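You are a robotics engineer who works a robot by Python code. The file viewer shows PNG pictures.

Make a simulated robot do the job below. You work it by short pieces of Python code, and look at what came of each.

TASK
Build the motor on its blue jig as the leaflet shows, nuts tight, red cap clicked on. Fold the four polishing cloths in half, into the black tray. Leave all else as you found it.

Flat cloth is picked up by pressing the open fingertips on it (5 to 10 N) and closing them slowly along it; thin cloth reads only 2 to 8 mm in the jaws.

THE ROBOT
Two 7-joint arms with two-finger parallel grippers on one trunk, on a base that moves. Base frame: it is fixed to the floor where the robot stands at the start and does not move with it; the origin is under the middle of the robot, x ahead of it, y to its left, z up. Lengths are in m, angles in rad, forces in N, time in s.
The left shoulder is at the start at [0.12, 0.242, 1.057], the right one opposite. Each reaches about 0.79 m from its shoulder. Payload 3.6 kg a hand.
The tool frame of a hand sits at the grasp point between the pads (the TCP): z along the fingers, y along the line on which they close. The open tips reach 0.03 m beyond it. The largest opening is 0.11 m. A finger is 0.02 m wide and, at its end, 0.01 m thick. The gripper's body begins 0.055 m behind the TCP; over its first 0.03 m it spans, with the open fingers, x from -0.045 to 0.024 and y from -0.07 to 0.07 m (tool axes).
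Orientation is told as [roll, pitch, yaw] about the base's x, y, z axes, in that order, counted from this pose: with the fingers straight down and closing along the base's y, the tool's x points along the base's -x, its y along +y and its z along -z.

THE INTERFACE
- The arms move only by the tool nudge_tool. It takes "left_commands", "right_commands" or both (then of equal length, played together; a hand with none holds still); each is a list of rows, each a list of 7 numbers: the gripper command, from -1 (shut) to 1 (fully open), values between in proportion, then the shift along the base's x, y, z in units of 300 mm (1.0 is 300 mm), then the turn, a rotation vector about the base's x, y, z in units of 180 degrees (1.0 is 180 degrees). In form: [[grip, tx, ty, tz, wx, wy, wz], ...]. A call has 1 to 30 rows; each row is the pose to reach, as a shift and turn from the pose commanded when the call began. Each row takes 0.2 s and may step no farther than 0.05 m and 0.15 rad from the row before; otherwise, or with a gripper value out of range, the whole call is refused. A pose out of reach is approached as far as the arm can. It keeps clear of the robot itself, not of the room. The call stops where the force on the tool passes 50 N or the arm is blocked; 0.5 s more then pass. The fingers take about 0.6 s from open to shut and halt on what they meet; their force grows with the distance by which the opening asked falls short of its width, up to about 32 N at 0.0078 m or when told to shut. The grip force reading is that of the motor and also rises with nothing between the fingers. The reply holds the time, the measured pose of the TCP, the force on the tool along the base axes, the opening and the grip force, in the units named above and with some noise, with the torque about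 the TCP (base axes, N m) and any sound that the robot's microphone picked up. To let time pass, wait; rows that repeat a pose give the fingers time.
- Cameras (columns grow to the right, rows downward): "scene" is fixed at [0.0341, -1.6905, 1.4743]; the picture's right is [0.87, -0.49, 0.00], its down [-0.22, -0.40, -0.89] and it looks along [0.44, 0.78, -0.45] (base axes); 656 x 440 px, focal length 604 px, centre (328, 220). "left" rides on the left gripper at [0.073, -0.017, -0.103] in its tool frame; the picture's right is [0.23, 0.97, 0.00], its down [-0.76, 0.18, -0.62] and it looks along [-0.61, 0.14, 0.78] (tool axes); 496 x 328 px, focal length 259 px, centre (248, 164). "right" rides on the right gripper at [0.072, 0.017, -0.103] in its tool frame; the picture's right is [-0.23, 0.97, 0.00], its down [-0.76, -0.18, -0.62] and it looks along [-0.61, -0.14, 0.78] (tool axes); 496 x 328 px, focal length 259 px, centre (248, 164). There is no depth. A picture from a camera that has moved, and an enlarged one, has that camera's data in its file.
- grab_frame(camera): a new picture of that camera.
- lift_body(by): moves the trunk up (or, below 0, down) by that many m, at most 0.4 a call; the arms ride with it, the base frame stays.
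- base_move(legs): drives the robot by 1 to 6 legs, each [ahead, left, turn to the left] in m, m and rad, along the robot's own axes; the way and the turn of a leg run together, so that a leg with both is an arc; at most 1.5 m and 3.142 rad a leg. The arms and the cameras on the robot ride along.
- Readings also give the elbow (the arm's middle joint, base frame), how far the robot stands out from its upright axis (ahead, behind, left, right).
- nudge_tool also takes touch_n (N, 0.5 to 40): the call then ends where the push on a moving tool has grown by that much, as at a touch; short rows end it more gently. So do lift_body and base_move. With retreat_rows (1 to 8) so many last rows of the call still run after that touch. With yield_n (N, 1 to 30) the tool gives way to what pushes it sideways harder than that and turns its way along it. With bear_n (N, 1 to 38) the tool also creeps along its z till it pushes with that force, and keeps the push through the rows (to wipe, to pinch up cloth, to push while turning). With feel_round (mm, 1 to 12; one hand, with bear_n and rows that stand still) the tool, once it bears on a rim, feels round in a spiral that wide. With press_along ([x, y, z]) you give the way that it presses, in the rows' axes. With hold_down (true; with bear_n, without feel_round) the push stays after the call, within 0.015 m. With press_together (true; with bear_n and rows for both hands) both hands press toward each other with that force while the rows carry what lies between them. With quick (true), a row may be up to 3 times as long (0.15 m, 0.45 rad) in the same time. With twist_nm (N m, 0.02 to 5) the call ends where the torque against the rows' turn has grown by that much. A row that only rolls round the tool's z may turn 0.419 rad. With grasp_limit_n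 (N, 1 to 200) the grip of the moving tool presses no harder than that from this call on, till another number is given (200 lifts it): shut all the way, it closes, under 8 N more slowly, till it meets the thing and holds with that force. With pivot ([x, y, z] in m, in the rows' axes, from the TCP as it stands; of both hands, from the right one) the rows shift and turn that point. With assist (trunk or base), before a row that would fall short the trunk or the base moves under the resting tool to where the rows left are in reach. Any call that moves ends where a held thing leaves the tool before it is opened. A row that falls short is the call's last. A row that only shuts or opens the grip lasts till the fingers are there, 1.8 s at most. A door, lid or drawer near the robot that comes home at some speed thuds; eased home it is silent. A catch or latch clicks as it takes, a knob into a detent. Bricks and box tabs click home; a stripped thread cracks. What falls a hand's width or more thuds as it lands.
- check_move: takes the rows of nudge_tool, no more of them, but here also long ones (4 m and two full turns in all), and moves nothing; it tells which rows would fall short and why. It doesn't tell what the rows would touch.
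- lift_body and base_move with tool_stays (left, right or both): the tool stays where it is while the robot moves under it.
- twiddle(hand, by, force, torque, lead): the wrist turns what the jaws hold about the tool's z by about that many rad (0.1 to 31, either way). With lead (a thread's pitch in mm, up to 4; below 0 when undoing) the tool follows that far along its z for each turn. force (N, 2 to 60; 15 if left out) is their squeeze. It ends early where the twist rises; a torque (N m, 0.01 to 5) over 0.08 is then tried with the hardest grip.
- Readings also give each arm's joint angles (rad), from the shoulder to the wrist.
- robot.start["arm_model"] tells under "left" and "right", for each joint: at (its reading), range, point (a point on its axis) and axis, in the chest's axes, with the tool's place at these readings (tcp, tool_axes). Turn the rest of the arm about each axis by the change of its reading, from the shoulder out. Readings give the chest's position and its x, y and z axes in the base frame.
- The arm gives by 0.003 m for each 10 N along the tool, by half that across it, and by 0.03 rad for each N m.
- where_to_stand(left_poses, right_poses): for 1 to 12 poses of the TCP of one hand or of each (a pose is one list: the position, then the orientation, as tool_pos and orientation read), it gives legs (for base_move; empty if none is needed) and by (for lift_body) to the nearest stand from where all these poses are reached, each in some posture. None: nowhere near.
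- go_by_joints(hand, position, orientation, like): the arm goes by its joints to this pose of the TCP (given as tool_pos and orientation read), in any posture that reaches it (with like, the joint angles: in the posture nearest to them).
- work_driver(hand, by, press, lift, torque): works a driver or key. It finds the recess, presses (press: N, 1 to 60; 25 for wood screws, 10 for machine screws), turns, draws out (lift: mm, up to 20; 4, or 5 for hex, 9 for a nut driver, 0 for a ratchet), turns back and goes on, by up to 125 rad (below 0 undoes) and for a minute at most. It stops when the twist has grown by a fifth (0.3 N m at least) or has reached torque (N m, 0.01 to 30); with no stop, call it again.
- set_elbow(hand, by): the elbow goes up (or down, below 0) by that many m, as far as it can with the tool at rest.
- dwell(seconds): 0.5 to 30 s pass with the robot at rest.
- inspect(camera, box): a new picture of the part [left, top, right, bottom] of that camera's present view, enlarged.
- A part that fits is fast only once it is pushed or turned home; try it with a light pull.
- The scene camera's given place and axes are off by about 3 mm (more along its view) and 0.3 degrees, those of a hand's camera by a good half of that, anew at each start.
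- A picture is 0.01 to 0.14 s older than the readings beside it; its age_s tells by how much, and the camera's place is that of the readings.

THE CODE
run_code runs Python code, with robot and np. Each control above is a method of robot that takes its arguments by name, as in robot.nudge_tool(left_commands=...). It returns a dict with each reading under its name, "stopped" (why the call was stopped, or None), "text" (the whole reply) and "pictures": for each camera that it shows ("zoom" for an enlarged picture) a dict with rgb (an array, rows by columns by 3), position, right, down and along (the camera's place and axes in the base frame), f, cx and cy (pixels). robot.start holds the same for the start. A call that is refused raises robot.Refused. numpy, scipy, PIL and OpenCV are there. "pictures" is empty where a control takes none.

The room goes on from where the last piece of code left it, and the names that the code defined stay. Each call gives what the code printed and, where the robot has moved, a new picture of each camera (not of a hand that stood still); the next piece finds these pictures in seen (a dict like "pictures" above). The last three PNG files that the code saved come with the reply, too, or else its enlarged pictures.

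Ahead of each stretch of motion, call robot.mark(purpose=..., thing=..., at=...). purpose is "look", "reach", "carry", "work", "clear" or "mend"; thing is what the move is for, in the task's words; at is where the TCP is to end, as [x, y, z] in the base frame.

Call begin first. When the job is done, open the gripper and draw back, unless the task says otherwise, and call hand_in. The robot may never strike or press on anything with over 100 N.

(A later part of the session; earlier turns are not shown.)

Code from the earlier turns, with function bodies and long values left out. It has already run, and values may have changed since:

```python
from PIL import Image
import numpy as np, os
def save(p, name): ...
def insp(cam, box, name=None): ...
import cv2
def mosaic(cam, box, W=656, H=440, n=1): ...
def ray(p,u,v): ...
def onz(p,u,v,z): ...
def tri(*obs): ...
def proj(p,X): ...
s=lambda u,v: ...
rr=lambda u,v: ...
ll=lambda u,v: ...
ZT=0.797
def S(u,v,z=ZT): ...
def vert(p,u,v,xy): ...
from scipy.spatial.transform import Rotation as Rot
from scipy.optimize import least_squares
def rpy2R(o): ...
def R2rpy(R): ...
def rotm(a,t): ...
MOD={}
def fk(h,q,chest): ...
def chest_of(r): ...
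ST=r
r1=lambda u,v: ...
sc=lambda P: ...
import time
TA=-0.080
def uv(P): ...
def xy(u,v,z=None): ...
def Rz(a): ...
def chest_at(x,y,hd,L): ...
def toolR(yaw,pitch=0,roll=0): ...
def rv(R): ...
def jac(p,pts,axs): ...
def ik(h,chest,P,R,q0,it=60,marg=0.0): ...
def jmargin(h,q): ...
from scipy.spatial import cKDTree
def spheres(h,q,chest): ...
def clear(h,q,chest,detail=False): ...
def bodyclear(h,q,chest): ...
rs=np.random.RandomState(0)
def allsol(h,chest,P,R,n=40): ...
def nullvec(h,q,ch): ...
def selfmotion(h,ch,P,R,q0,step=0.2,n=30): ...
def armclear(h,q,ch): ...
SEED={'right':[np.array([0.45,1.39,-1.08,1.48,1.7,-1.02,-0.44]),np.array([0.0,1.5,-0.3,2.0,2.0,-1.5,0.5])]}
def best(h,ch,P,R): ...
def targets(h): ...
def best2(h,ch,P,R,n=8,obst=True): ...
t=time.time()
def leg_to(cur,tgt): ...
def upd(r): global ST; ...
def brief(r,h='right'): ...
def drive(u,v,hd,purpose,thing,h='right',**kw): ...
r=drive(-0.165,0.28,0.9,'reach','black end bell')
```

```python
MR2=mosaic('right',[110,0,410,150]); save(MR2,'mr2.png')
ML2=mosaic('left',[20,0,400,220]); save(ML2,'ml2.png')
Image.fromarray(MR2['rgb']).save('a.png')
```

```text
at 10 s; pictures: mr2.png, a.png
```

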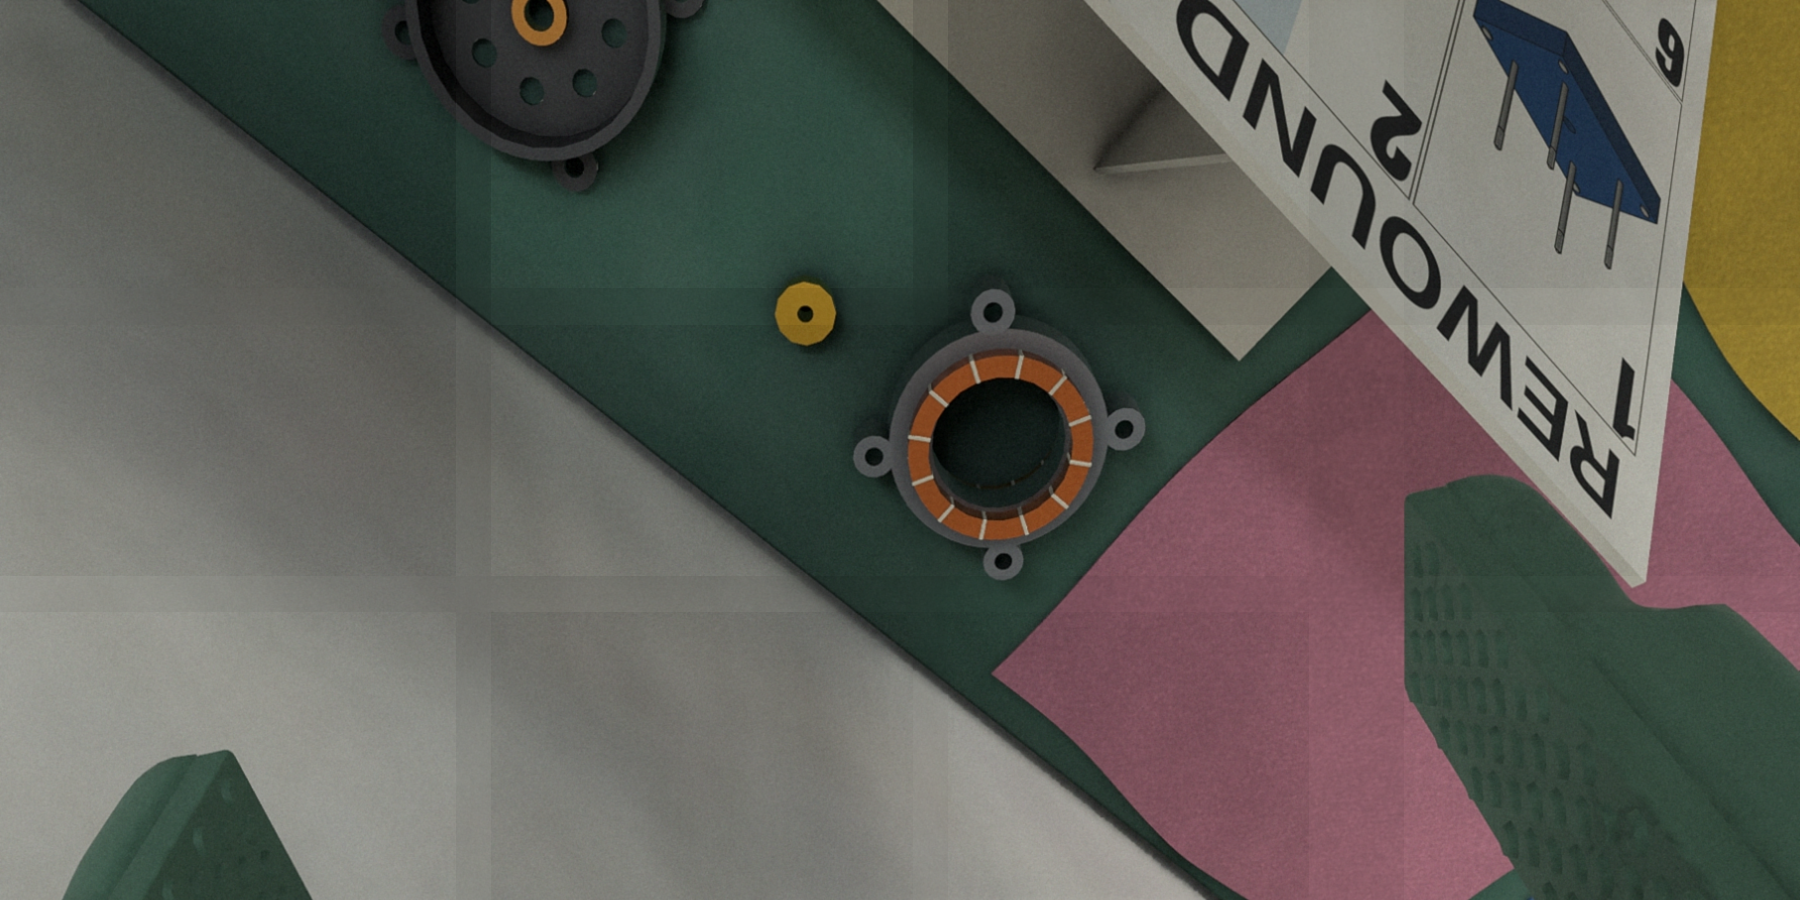

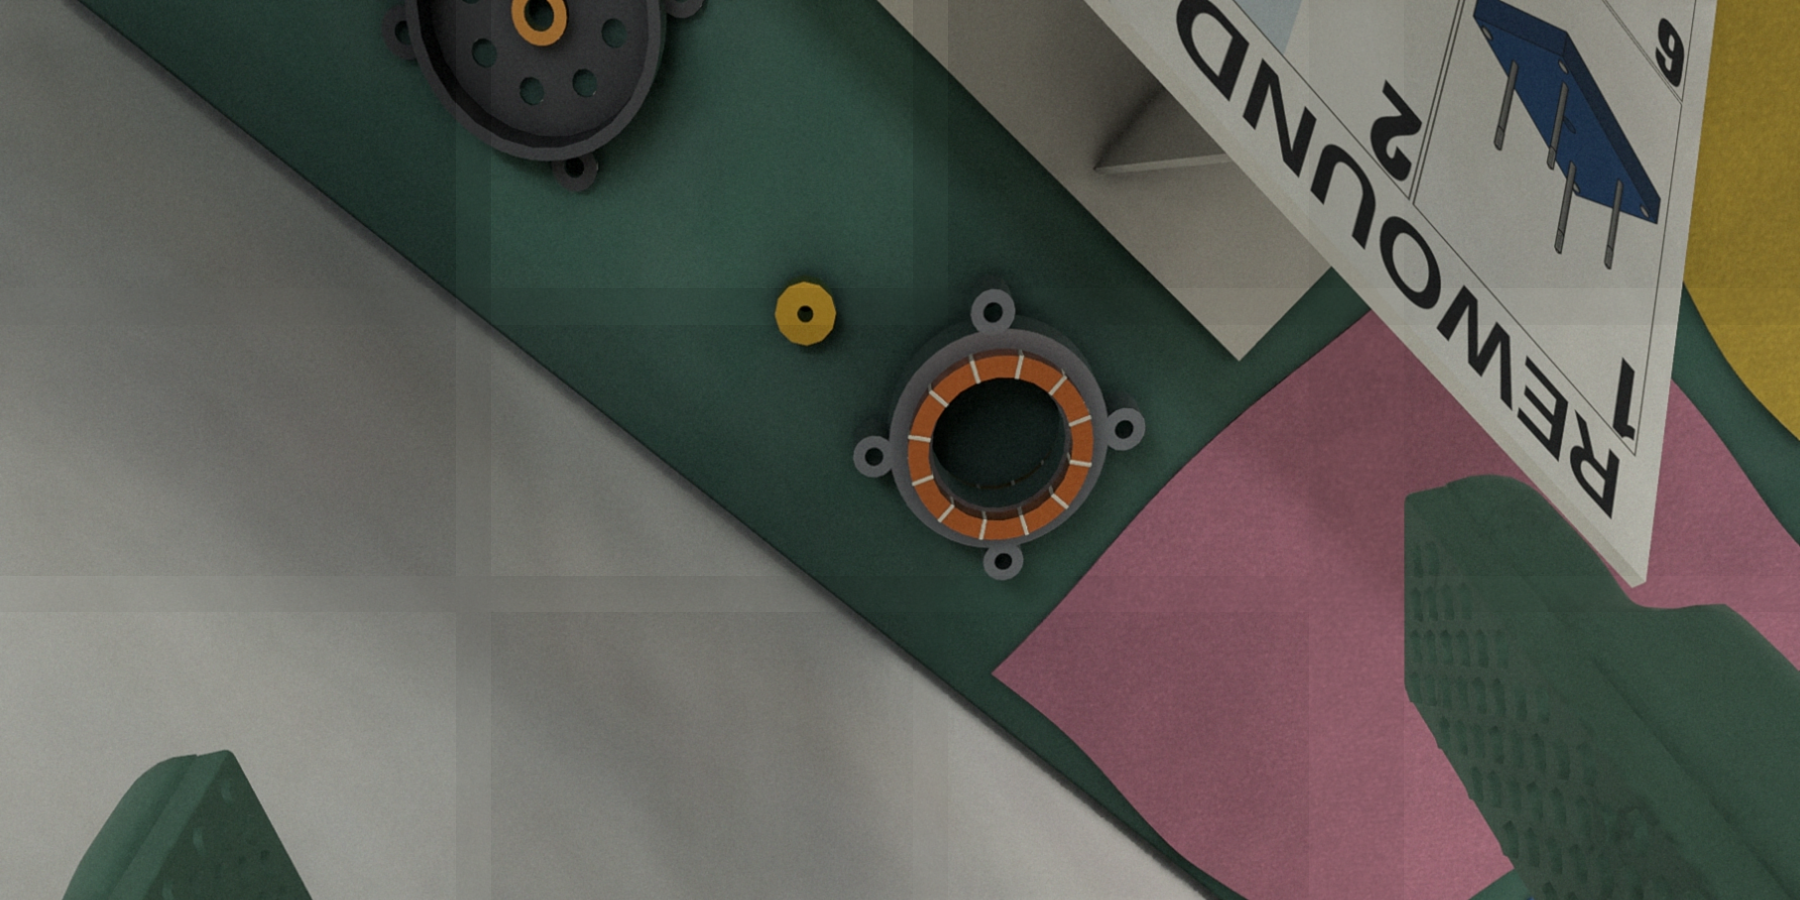

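```python
for n,(a,b,z) in dict(bear=(540,15,.806),earA=(575,168,.80),earB=(403,33,.80),nut4=(805,314,.809),st1=(993,312,.822),st2=(1124,429,.822),st3=(1003,561,.822),st4=(874,456,.822),
   plate=(1239,361,.797),guss=(1097,168,.80),guss2=(1229,158,.95),pinkBR=(992,673,ZT),back1=(80,0,ZT),back2=(1210,897,ZT),back3=(700,487,ZT),leafTL=(1645,582,1.056),leafTLb=(1635,588,1.054),leafT=(1095,0,1.056)).items():
    P=onz(MR2,a,b,z); print(n,P,uv(P))
print(tri((MR2,540,15),s(1636,892)))
print(tri((MR2,1645,582),s(1110,139)), uv(tri((MR2,1645,582),s(1110,139))[0]))
for z in (0.815,0.82,0.825):
    E=np.array([onz(MR2,a,b,z) for a,b in [(993,312),(1124,429),(1003,561),(874,456)]]); print(z,E.mean(0),uv(E.mean(0)),np.linalg.norm(E-E.mean(0),axis=1),np.degrees(np.arctan2(*(E-E.mean(0))[:,1::-1].T)))
```

```text
bear [ 0.8242 -0.9106  0.806 ] [0.4598 0.1737 0.806 ]
earA [ 0.8572 -0.8802  0.8   ] [0.4903 0.2066 0.8   ]
earB [ 0.8549 -0.9443  0.8   ] [0.493  0.1425 0.8   ]
nut4 [ 0.8491 -0.7919  0.809 ] [0.4751 0.294  0.809 ]
st1 [ 0.8087 -0.7418  0.822 ] [0.4308 0.3407 0.822 ]
st2 [ 0.8126 -0.6784  0.822 ] [0.4297 0.4042 0.822 ]
st3 [ 0.8759 -0.6824  0.822 ] [0.4931 0.4053 0.822 ]
st4 [ 0.8718 -0.7458  0.822 ] [0.4941 0.3418 0.822 ]
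plate [ 0.7742 -0.6518  0.797 ] [0.3893 0.4277 0.797 ]
guss [ 0.7562 -0.7369  0.8   ] [0.3781 0.3414 0.8   ]
guss2 [ 0.7264 -0.7482  0.95  ] [0.3493 0.3277 0.95  ]
pinkBR [ 0.9233 -0.6464  0.797 ] [0.5374 0.445  0.797 ]
back1 [ 0.9063 -1.0322  0.797 ] [0.5514 0.0591 0.797 ]
back2 [ 0.9541 -0.4925  0.797 ] [0.5559 0.6008 0.797 ]
back3 [ 0.9264 -0.7871  0.797 ] [0.5518 0.305  0.797 ]
leafTL [ 0.7327 -0.6454  1.056 ] [0.3474 0.4308 1.056 ]
leafTLb [ 0.735  -0.6445  1.054 ] [0.3496 0.4318 1.054 ]
leafT [ 0.7205 -0.8176  1.056 ] [0.349  0.2581 1.056 ]
(array([ 0.8244, -0.9109,  0.8079]), [0.0006, 0.0006])
(array([ 0.7328, -0.6505,  1.0626]), [0.0004, 0.0004]) [0.3479 0.4256 1.0626]
0.815 [ 0.8438 -0.71    0.815 ] [0.4633 0.3752 0.815 ] [0.0454 0.0454 0.0455 0.0454] [-138.4894  131.3632   41.4393  -48.7021]
0.82 [ 0.8427 -0.7115  0.82  ] [0.4623 0.3736 0.82  ] [0.045  0.045  0.0451 0.045 ] [-138.4894  131.3632   41.4393  -48.7021]
0.825 [ 0.8416 -0.713   0.825 ] [0.4614 0.3721 0.825 ] [0.0446 0.0446 0.0447 0.0446] [-138.4894  131.3632   41.4393  -48.7021]
at 10 s; pictures: none, as the robot has not moved
```

```python
from scipy.interpolate import CubicSpline, PchipInterpolator
GU=np.array([[0.380-0.035*a,v,0.80+0.2*a] for a in np.linspace(0,1,20) for v in (0.088,0.092,0.338,0.343)])
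LB=np.array([[0.204+0.148*a,v,0.80+0.26*a] for a in np.linspace(0,1,25) for v in np.linspace(0.005,0.43,44)])
OBS=cKDTree(np.vstack([LB,GU]))
def G(w): return float(np.clip(2*w/0.11-1,-1,1))
GRIP={'left':1.0,'right':1.0}
def pose(h='right',r=None):
    r=r or ST; return np.array(r[h+'_tool_pos'],float), rpy2R(r[h+'_orientation'])
def plan(h,way,R=None,grip=None,step=0.035,astep=0.11,n=None,gspan=(0,1),rspan=(0,1),blend=0.04,hold=0,ease=True,p0=None):
    """way: list of absolute positions (rounded corners); returns rows"""
    pc,Rc=pose(h)
    if p0 is not None: pc=np.array(p0,float)
    way=np.atleast_2d(np.array(way,float)); W=np.vstack([pc,way])
    pts=[W[0]]
    for i in range(1,len(W)-1):
        a,b,c=W[i-1],W[i],W[i+1]; la,lc=np.linalg.norm(b-a),np.linalg.norm(c-b)
        d=min(blend,la*0.5,lc*0.5); A=b+(a-b)/max(la,1e-9)*d; C=b+(c-b)/max(lc,1e-9)*d
        for t in np.linspace(0,1,12): pts.append((1-t)**2*A+2*t*(1-t)*b+t*t*C)
    pts.append(W[-1]); pts=np.array(pts)
    sl=np.r_[0,np.cumsum(np.linalg.norm(np.diff(pts,axis=0),axis=1)+1e-9)]
    w=np.zeros(3) if R is None else (rv(R@Rc.T) if np.ndim(R)==2 else np.array(R,float))
    g0=GRIP[h]; g1=g0 if grip is None else grip
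    def prof(n):
        t=np.arange(1,n+1)/n
        if not ease or n<4: return t
        v=np.minimum(1,np.minimum(np.arange(1,n+1),np.arange(n,0,-1))/2.5); return np.cumsum(v)/v.sum()
    if n is None:
        n=1
        while n<30-hold:
            f=prof(n); df=np.diff(np.r_[0,f]).max()
            if df*sl[-1]<=step and df*np.linalg.norm(w)/(rspan[1]-rspan[0])<=astep: break
            n+=1
    rows=[]
    for f in prof(n):
        p=np.array([np.interp(f*sl[-1],sl,pts[:,j]) for j in range(3)])
        fr=np.clip((f-rspan[0])/(rspan[1]-rspan[0]),0,1); fg=np.clip((f-gspan[0])/(gspan[1]-gspan[0]),0,1)
        rows.append([float(g0+(g1-g0)*fg)]+[float(a) for a in (p-pc)/0.3]+[float(a) for a in w*fr/np.pi])
    rows+= [rows[-1]]*hold
    return rows
def predict(h,rows,verbose=True):
    pc,Rc=pose(h); q=np.array(ST[h+'_joint angles']); ch=chest_of(ST); worst=9
    off=pc-fk(h,q,ch)[0]
    for r_ in rows:
        P=pc+np.array(r_[1:4])*0.3; R=Rot.from_rotvec(np.array(r_[4:])*np.pi).as_matrix()@Rc
        q,ok=ik(h,ch,P-off,R,q,it=30); worst=min(worst,clear(h,q,ch))
    if verbose: print('pred q',q.round(2),ok,'end',clear(h,q,ch,True),'arm %.3f worst %.3f'%(armclear(h,q,ch),worst),'elbow',uv(fk(h,q,ch)[2][3]).round(2))
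    return q
def run(h,rows,purpose=None,thing=None,quiet=False,**kw):
    if purpose:
        at=pose(h)[0]+np.array(rows[-1][1:4])*0.3
        robot.mark(purpose=purpose,thing=thing,at=[float(a) for a in at])
    r=upd(robot.nudge_tool(**{h+'_commands':rows},**kw)); GRIP[h]=rows[-1][0]
    if not quiet: brief(r,h)
    return r
def chk(h,rows):
    t=robot.check_move(**{h+'_commands':rows})['text']; print('check:',t); return 'every row is in reach' in t
def now(h='right'):
    q=np.array(ST[h+'_joint angles']); ch=chest_of(ST); print('clear',clear(h,q,ch,True),'arm %.3f'%armclear(h,q,ch))
BELL=np.array([0.8243,-0.9108]); YB=np.pi/2-0.04
rows=plan('right',[[BELL[0],BELL[1],1.10]],toolR(YB),grip=G(0.10)); print(len(rows)); predict('right',rows)
if chk('right',rows): run('right',rows,'reach','black end bell'); now()
```

```text
8
pred q [ 0.65  1.97 -0.85  1.91  2.25 -1.48 -0.23] True end (np.float64(0.094), 'body', np.float64(0.02), 'body') arm 0.059 worst 0.020 elbow [ 0.28 -0.03  1.38]
check: every row is in reach
t 12.5 stopped None | pos [ 0.8243 -0.9119  1.1001] uv [0.46   0.1724 1.1001] ori [ 0.002 -0.002  1.534] F [-0.2, 0.0, 0.0] M [0.0, -0.02, 0.0] w 0.1019 gf 0.0
   q [ 0.658  1.97  -0.859  1.911  2.248 -1.477 -0.236] elbow [ 0.277 -0.036  1.376] chest [ 0.2381 -0.7314  1.2822] base [0.2183, -0.7537, 0.838]
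    ["right joints allow a turn about the tool's z of: [4.014, -2.967]"]
clear (np.float64(0.094), 'body', np.float64(0.021), 'body') arm 0.059
at 12 s; pictures: scene, right
```

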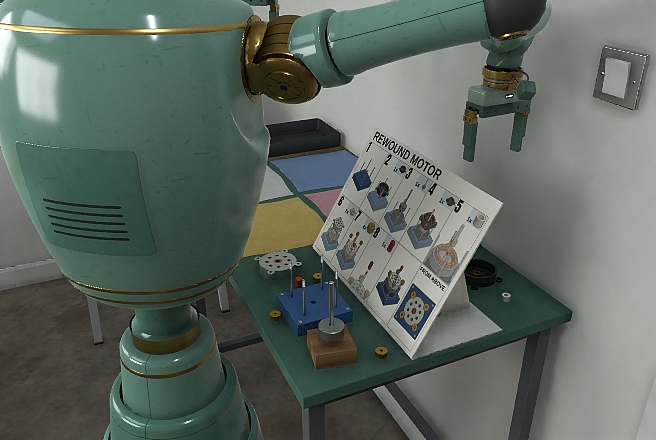

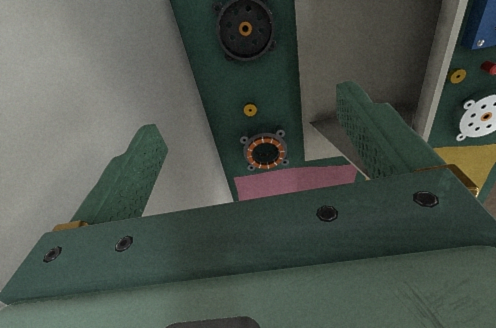

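```python
def around(cam,pts,pad=8,n=1):
    base=robot.grab_frame(camera=cam)['pictures'][cam]; H,W=base['rgb'].shape[:2]
    px=proj(base,np.atleast_2d(pts)); l,t=np.floor(px.min(0)-pad).astype(int); r_,b=np.ceil(px.max(0)+pad).astype(int)
    bw,bh=W//6,H//6
    if r_-l<bw: l=(l+r_-bw)//2; r_=l+bw
    if b-t<bh: t=(t+b-bh)//2; b=t+bh
    if l<0: r_=max(r_,bw); l=0
    if t<0: b=max(b,bh); t=0
    if r_>W: l=min(l,W-bw); r_=W
    if b>H: t=min(t,H-bh); b=H
    return mosaic(cam,[int(l),int(t),int(r_),int(b)],n=n)
def circ(c,r,n=60,R=None):
    a=np.linspace(0,2*np.pi,n,endpoint=False); d=np.stack([np.cos(a),np.sin(a),0*a],1)*r
    return np.array(c)+(d if R is None else d@R.T)
def box3(c,r,z0,z1): return np.vstack([circ([c[0],c[1],z0],r,12),circ([c[0],c[1],z1],r,12)])
def show(p,name,curves=(),gain=1.0,gamma=1.0,scale=1,crop=None):
    im=(255*np.clip((p['rgb']/255.*gain),0,1)**gamma).astype(np.uint8)
    if scale!=1: im=cv2.resize(im,None,fx=scale,fy=scale,interpolation=cv2.INTER_CUBIC)
    im=np.ascontiguousarray(im)
    cols=[(255,0,0),(0,255,0),(0,255,255),(255,0,255),(255,255,0)]
    for i,c in enumerate(curves):
        col=cols[0]
        if isinstance(c,tuple): c,col=c[0],cols[c[1]]
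        for u,v in proj(p,np.atleast_2d(c))*scale-0.5:
            if abs(u)<1e4 and abs(v)<1e4: cv2.circle(im,(int(round(u*16)),int(round(v*16))),16,col,-1,cv2.LINE_AA,4)
    if crop: im=im[crop[1]:crop[3],crop[0]:crop[2]]
    Image.fromarray(im).save(name)
A3=around('right',box3(BELL,0.055,0.797,0.82),n=2); show(A3,'a.png',gain=1.6,gamma=0.7,scale=2)
B3=around('right',np.vstack([box3([0.8427,-0.7115],0.055,0.797,0.83),box3([0.849,-0.792],0.015,0.797,0.81)]),n=2); show(B3,'b.png',gain=1.3,gamma=0.8,scale=2)
```

```text
at 12 s; pictures: a.png, b.png
```

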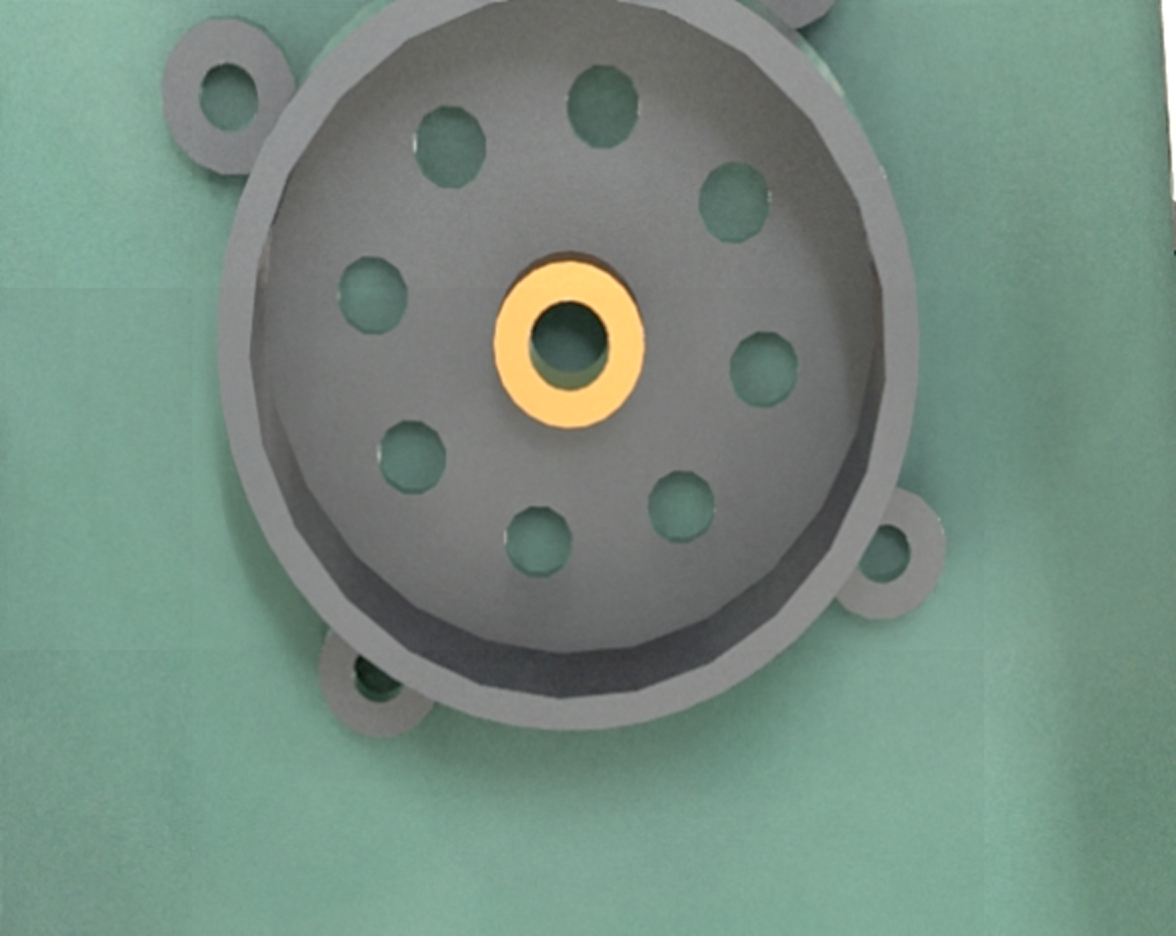

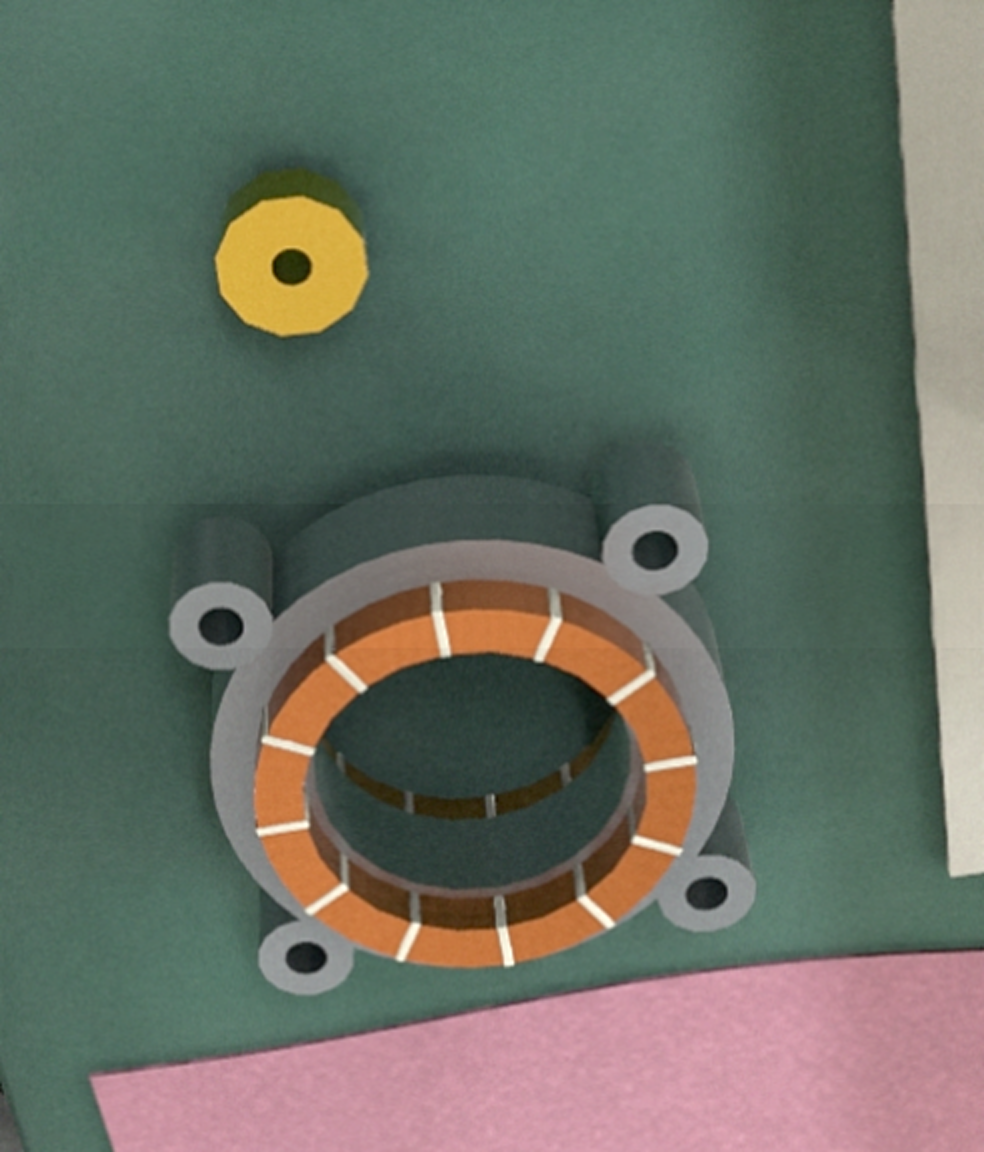

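```python
from scipy.ndimage import map_coordinates, gaussian_filter
def prep(p,sig=1.2):
    if 'sm' not in p:
        im=np.sqrt(p['rgb'].astype(np.float32)/255.)*255
        p['sm']=np.stack([gaussian_filter(im[...,c],sig) for c in range(3)],-1)
    return p['sm']
def edges(p,X,T,w,thr=1.0):
    sm=prep(p); a=proj(p,X); b=proj(p,X+T*1e-4); t=b-a; t/=np.linalg.norm(t,axis=1)[:,None]+1e-12; n=np.stack([t[:,1],-t[:,0]],1)
    ss=np.arange(-w-1,w+1.01,0.5)
    V=0
    for o in (-2,-1,0,1,2):
        Q=a[:,None,:]+n[:,None,:]*ss[None,:,None]+t[:,None,:]*o-0.5
        V=V+np.stack([map_coordinates(sm[...,c],[Q[...,1],Q[...,0]],order=1,mode='nearest') for c in range(3)],-1)/5
    g=np.linalg.norm(V[:,2:]-V[:,:-2],axis=-1); ss=ss[1:-1]
    gw=g*np.exp(-0.5*(ss/(w*1.2))**2); i=gw[:,1:-1].argmax(1)+1; j=np.arange(len(a))
    den=g[j,i-1]-2*g[j,i]+g[j,i+1]; dd=np.where(den<-1e-6,0.5*(g[j,i-1]-g[j,i+1])/np.where(den<-1e-6,den,-1),0).clip(-1,1)
    off=ss[i]+0.5*dd
    H,W=sm.shape[:2]; ok=(g[j,i]>thr)&(a[:,0]>w+4)&(a[:,0]<W-w-4)&(a[:,1]>w+4)&(a[:,1]<H-w-4)&(np.abs(off)<w-0.4)
    return a+n*off[:,None],n,ok
def C(c,r,a0=0,a1=2*np.pi,n=40,R=None):
    a=a0+(a1-a0)*(np.arange(n)+0.5)/n; d=np.stack([np.cos(a),np.sin(a),0*a],1); t=np.stack([-np.sin(a),np.cos(a),0*a],1)
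    if R is not None: d=d@R.T; t=t@R.T
    return np.array(c)+d*r,t
def Ln(a,b,n=20):
    a=np.array(a,float);b=np.array(b,float); f=((np.arange(n)+0.5)/n)[:,None]; return a+(b-a)*f,np.tile((b-a)/np.linalg.norm(b-a),(n,1))
def cat(L): return np.vstack([l[0] for l in L]),np.vstack([l[1] for l in L])
def fit(pics,model,x0,ws=(10,6,3),thr=1.0,prior=None,verbose=True):
    """model(x,p)->list of (X,T)"""
    if isinstance(pics,dict): pics=[pics]
    x=np.array(x0,float)
    for w in ws:
        D=[edges(p,*cat(model(x,p)),w,thr) for p in pics]
        def res(x_):
            o=[(((proj(p,cat(model(x_,p))[0])-e)*n).sum(1))[ok] for p,(e,n,ok) in zip(pics,D)]
            if prior is not None: o.append(prior(x_))
            return np.concatenate(o)
        sol=least_squares(res,x,loss='cauchy',f_scale=max(0.6,w/5),x_scale=1e-3); x=sol.x
    if verbose: print('fit',np.round(x,5),'n',len(sol.fun),'inl',(np.abs(sol.fun)<1).sum(),'med %.2f'%np.median(np.abs(sol.fun)))
    return x
def pol(c,r,a,z=None): return np.array([c[0]+r*np.cos(a),c[1]+r*np.sin(a),c[2] if z is None else z])
# first guesses
for n,(a,b,z) in dict(bear=(569,345,.807),ear1=(229,97,.80),ear2=(884,553,.80),h1=(603,106,.80),h2=(538,541,.80),h3=(373,295,.8),h4=(764,369,.8),rimL=(219,340,.819),rimR=(919,340,.819),rimB=(570,730,.819)).items(): print(n,onz(A3,a/2,b/2,z))
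for a,b in [((993,312),(655,549)),((1124,429),(706,893)),((1003,561),(306,957)),((874,456),(220,626)),((805,314),(292,266))]: print(tri((MR2,*a),(B3,b[0]/2,b[1]/2)))
def bellm(x,p):
    cx,cy,ya,zr,zb,ro,rb,rh,re,reh,rv_,rvh,rE=x; c=np.array([cx,cy,0.80]); L=[C([cx,cy,zr],ro,n=80),C([cx,cy,zb],rb),C([cx,cy,zb],rh)]
    for i in range(4):
        a=ya+np.pi/4+i*np.pi/2; e=pol(c,rE,a,0.801); L+=[C(e,re,a-1.6,a+1.6,20),C(e,reh,n=20)]
    for i in range(8): L.append(C(pol(c,rv_,ya+np.pi/8+i*np.pi/4),rvh,n=16))
    return L
Sb=around('scene',box3(BELL,0.055,0.797,0.82),n=3)
xb=fit(A3,bellm,[.8243,-.9108,-0.04,.819,.807,.0385,.0085,.0044,.0072,.0033,.023,.004,.045],ws=(10,6,3,3))
show(A3,'a.png',[cat(bellm(xb,A3))[0]],gain=1.6,gamma=0.7,scale=2); show(Sb,'b.png',[cat(bellm(xb,A3))[0]],gain=1.6,gamma=0.7,scale=2)
```

```text
bear [ 0.8272 -0.9093  0.807 ]
ear1 [ 0.8576 -0.9421  0.8   ]
ear2 [ 0.7967 -0.8759  0.8   ]
h1 [ 0.8174 -0.9303  0.8   ]
h2 [ 0.8369 -0.8882  0.8   ]
h3 [ 0.8481 -0.919   0.8   ]
h4 [ 0.8061 -0.8995  0.8   ]
rimL [ 0.864  -0.9222  0.819 ]
rimR [ 0.7887 -0.9018  0.819 ]
rimB [ 0.8375 -0.8713  0.819 ]
(array([ 0.8097, -0.7422,  0.8261]), [0.0018, 0.0018])
(array([ 0.8135, -0.6796,  0.8273]), [0.0019, 0.0019])
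(array([ 0.8761, -0.684 ,  0.8281]), [0.0018, 0.0018])
(array([ 0.8724, -0.7465,  0.8272]), [0.002, 0.002])
(array([ 0.8497, -0.792 ,  0.8135]), [0.0017, 0.0017])
fit [ 0.825  -0.9104 -0.037   0.8224  0.8074  0.037   0.0069  0.0063  0.0054  0.0048  0.0238  0.0048  0.0452] n 164 inl 94 med 0.84
at 12 s; pictures: a.png, b.png
```

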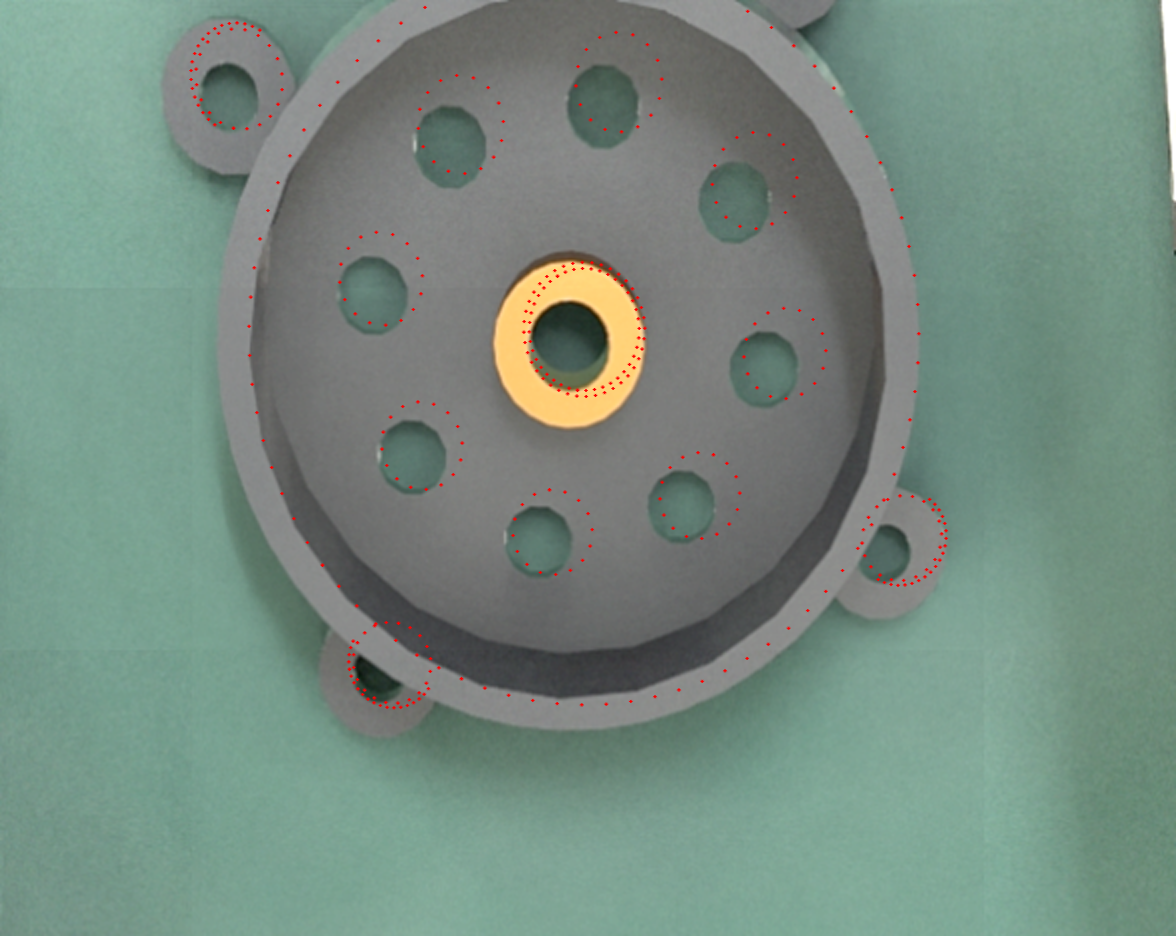

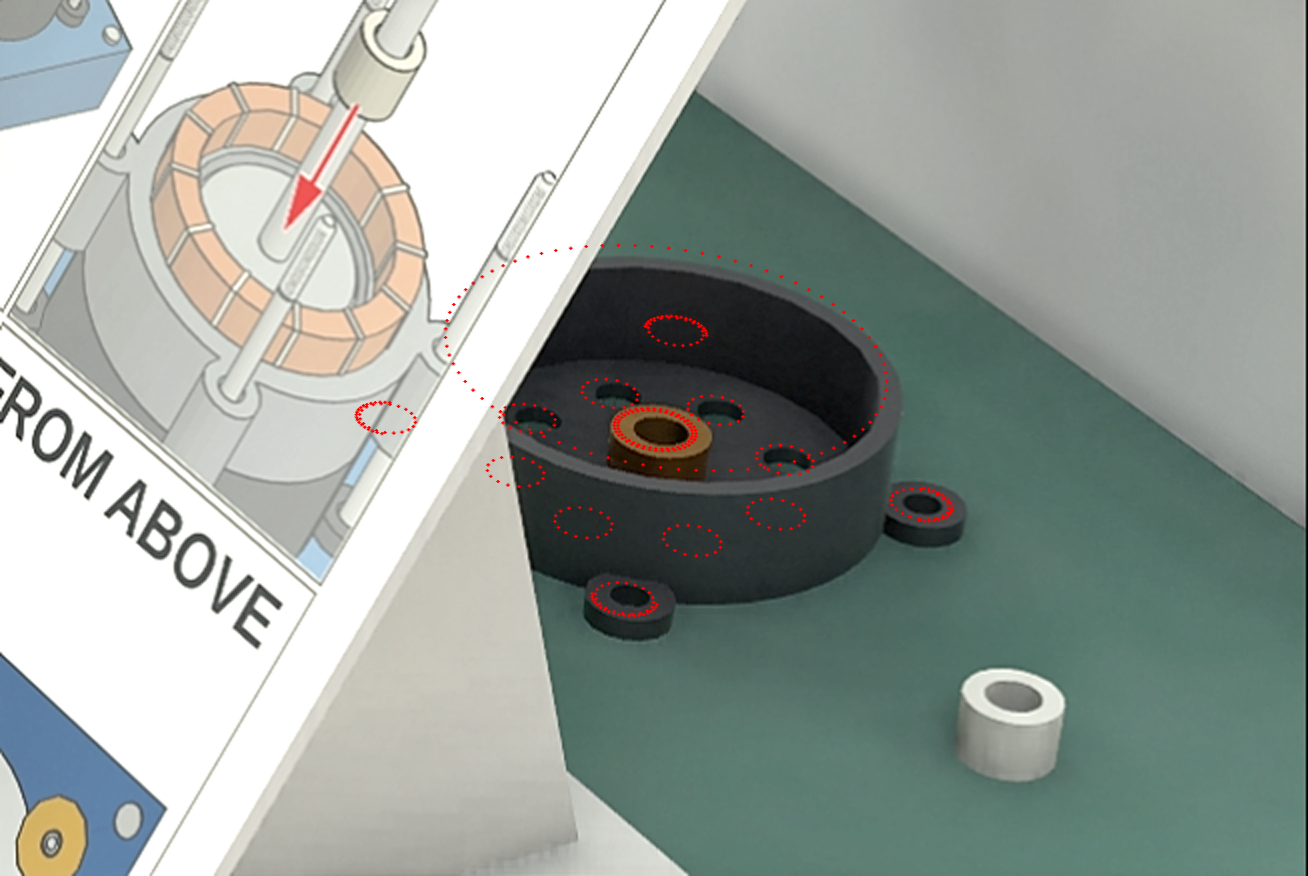

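```python
xb=fit(A3,bellm,[.8272,-.9093,-0.04,.819,.807,.039,.0085,.0044,.0075,.0032,.023,.004,.045],ws=(6,4,3,3))
rows=plan('right',[[0.826,-0.9098,0.93]],toolR(YB),step=0.03); print(len(rows)); predict('right',rows)
rows2=plan('right',[[0.826,-0.9098,0.833]],toolR(YB),step=0.03); predict('right',rows2)
```

```text
fit [ 0.8272 -0.9092 -0.041   0.8187  0.8069  0.0393  0.0086  0.0046  0.0075  0.0033  0.0232  0.0041  0.0449] n 382 inl 368 med 0.14
8
pred q [ 0.57  1.68 -1.13  1.76  1.84 -1.09 -0.28] True end (np.float64(0.034), 'body', np.float64(0.019), 'body') arm 0.058 worst 0.019 elbow [ 0.32 -0.01  1.29]
pred q [ 0.5   1.46 -1.21  1.54  1.7  -0.92 -0.34] True end (np.float64(0.037), 'fore', np.float64(0.019), 'body') arm 0.037 worst 0.019 elbow [0.33 0.02 1.23]
at 12 s; pictures: none, as the robot has not moved
```

```python
rows=plan('right',[[0.8255,-0.9098,0.90]],toolR(YB),step=0.03)
run('right',rows,'reach','black end bell'); now()
A4=around('right',box3([.8272,-.9092],0.055,0.797,0.82),n=1)
def bell_pose(x,p):
    cx,cy,ya,z0=x; c=np.array([cx,cy,z0+0.003]); L=[C([cx,cy,z0+.0217],.0391,n=80),C([cx,cy,z0+.0099],.0086),C([cx,cy,z0+.0099],.0046)]
    for i in range(4):
        a=ya+np.pi/4+i*np.pi/2; e=pol(c,.0448,a,z0+0.004); L+=[C(e,.0075,a-1.6,a+1.6,20),C(e,.0033,n=20)]
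    for i in range(8): L.append(C(pol(c,.0232,ya+np.pi/8+i*np.pi/4),.0041,n=16))
    return L
x4=fit(A4,bell_pose,[.8272,-.9092,-0.041,.797],ws=(16,10,6,3))
show(A4,'a.png',[cat(bell_pose(x4,A4))[0]],gain=1.5,gamma=0.7)
insp('scene',[410,100,590,320],'b.png');
```

```text
t 14.7 stopped None | pos [ 0.8258 -0.9092  0.9007] uv [0.4613 0.1752 0.9007] ori [-0.002  0.     1.531] F [-0.1, -0.1, -0.1] M [0.01, -0.02, 0.0] w 0.1019 gf 0.0
   q [ 0.513  1.618 -1.129  1.709  1.784 -1.03  -0.288] elbow [ 0.324 -0.001  1.276] chest [ 0.2382 -0.7313  1.2822] base [0.2183, -0.7537, 0.838]
    ["right joints allow a turn about the tool's z of: [3.142, -2.618]"]
clear (np.float64(0.049), 'body', np.float64(0.019), 'body') arm 0.059
fit [ 0.8274 -0.9096 -0.0437  0.7991] n 416 inl 297 med 0.62
at 15 s; pictures: scene, right, a.png, b.png
```

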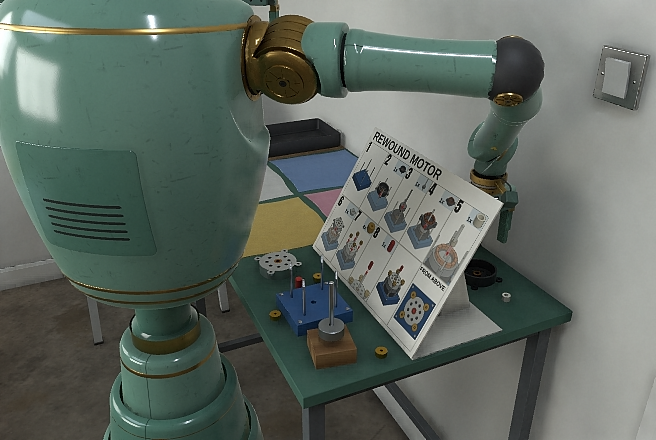

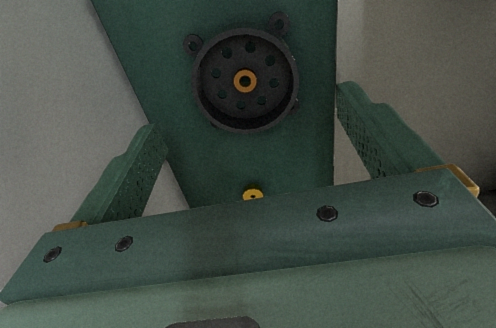

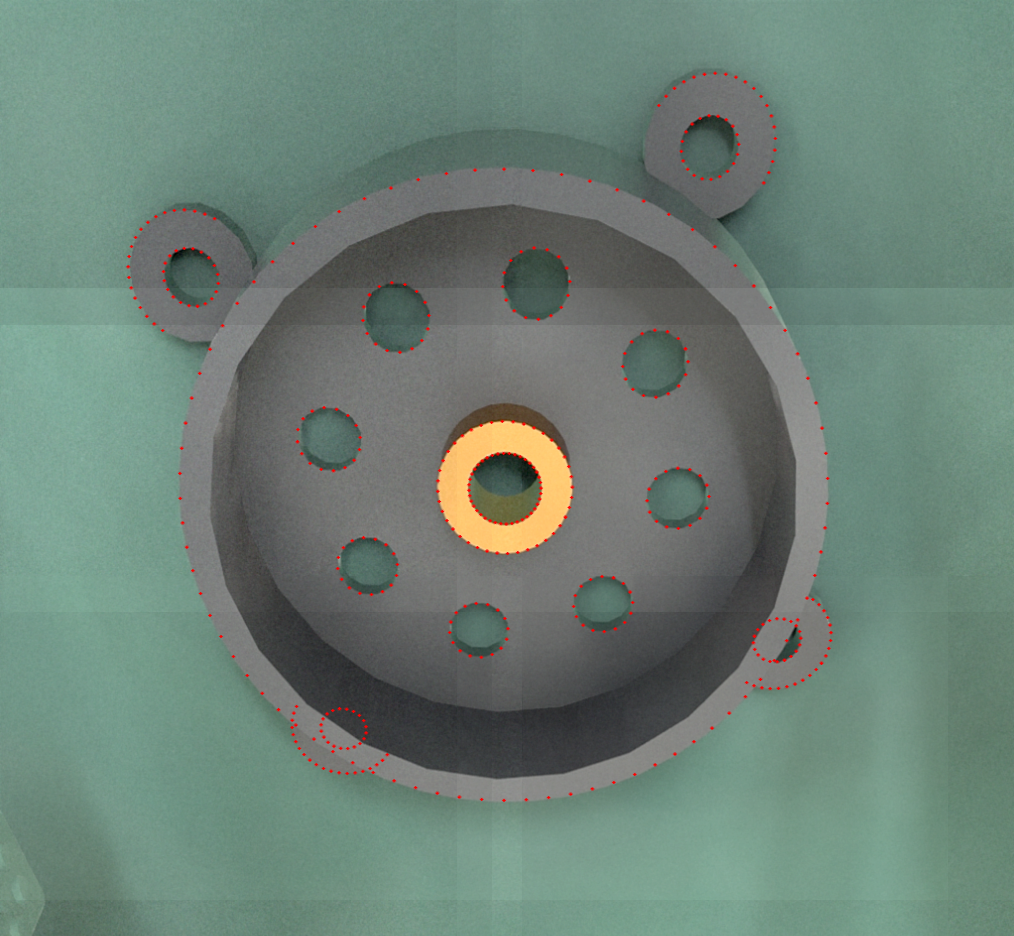

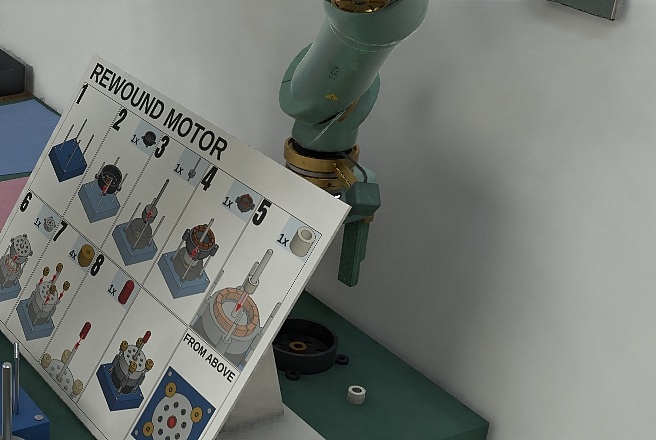

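```python
def tool2w(X,h='right',r=None):
    p,R=pose(h,r); return p+np.atleast_2d(X)@R.T
def fingers(w,h='right',r=None):
    L=[]
    for sy in (-1,1):
        y=sy*w/2
        for a,b in [((.01,y,.03),(.01,y,-.04)),((-.01,y,.03),(-.01,y,-.04)),((.01,y,.03),(-.01,y,.03)),((.01,y,.03),(.01,y+sy*.01,.03))]:
            L.append(Ln(*tool2w([a,b],h,r),n=25))
    return L
Fg=mosaic('right',[80,60,440,220],n=1)
show(Fg,'a.png',[cat(fingers(ST['right_grip_width']))[0]],gain=1.6,gamma=0.7)
p,R=pose(); print((Fg['position']-p)@R, Fg['right']@R, Fg['down']@R, Fg['along']@R)
```

```text
[ 0.072   0.0173 -0.1025] [-0.2258  0.9742 -0.0004] [-0.7619 -0.1769 -0.623 ] [-0.607  -0.1404  0.7822]
at 15 s; pictures: none, as the robot has not moved
```

View /workdir/runs/start0/a.png

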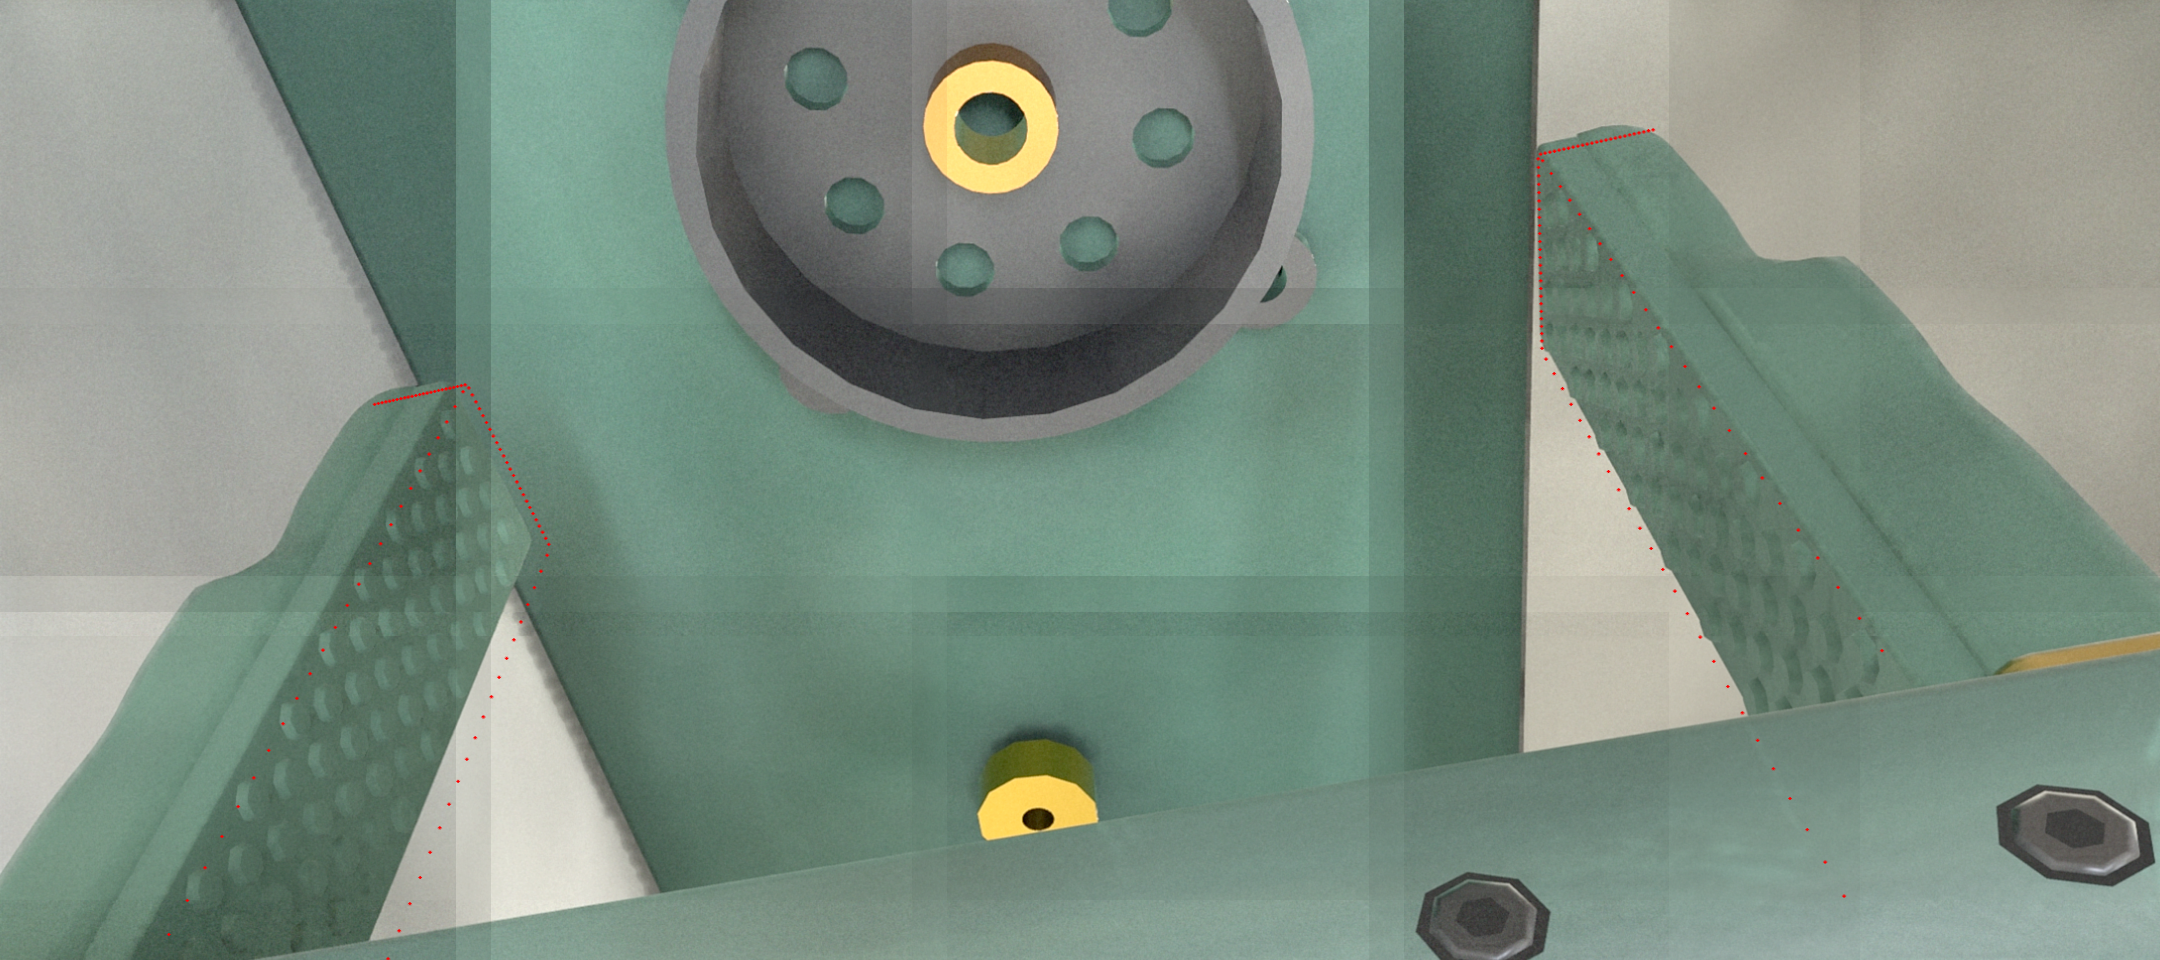

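```python
rows=plan('right',[[0.8264,-0.9096,0.835]],toolR(np.pi/2-0.043),step=0.02,grip=G(0.094))
run('right',rows,'reach','black end bell'); now()
def grip(h,g,n=1,purpose=None,thing=None,**kw):
    return run(h,[[g,0,0,0,0,0,0]]*n,purpose,thing,**kw)
grip('right',-1.0)
```

```text
t 16.1 stopped None | pos [ 0.8257 -0.9094  0.8345] uv [0.4612 0.175  0.8345] ori [0.    0.002 1.529] F [0.1, 0.1, -0.1] M [-0.01, 0.0, 0.01] w 0.0948 gf 0.1
   q [ 0.461  1.459 -1.162  1.543  1.7   -0.932 -0.339] elbow [0.33  0.016 1.229] chest [ 0.2382 -0.7313  1.2822] base [0.2183, -0.7537, 0.838]
    ["right joints allow a turn about the tool's z of: [3.316, -2.618]"]
clear (np.float64(0.037), 'fore', np.float64(0.019), 'body') arm 0.037
t 17.3 stopped None | pos [ 0.8258 -0.9101  0.835 ] uv [0.4613 0.1743 0.835 ] ori [-0.002  0.002  1.522] F [0.2, 0.3, 0.5] M [0.1, -0.09, 0.02] w 0.0757 gf 31.8
   q [ 0.459  1.463 -1.162  1.543  1.698 -0.929 -0.332] elbow [0.33  0.015 1.229] chest [ 0.238  -0.7312  1.2822] base [0.2183, -0.7537, 0.838]
    ["right joints allow a turn about the tool's z of: [3.316, -2.618]"]
at 17 s; pictures: scene, right
```

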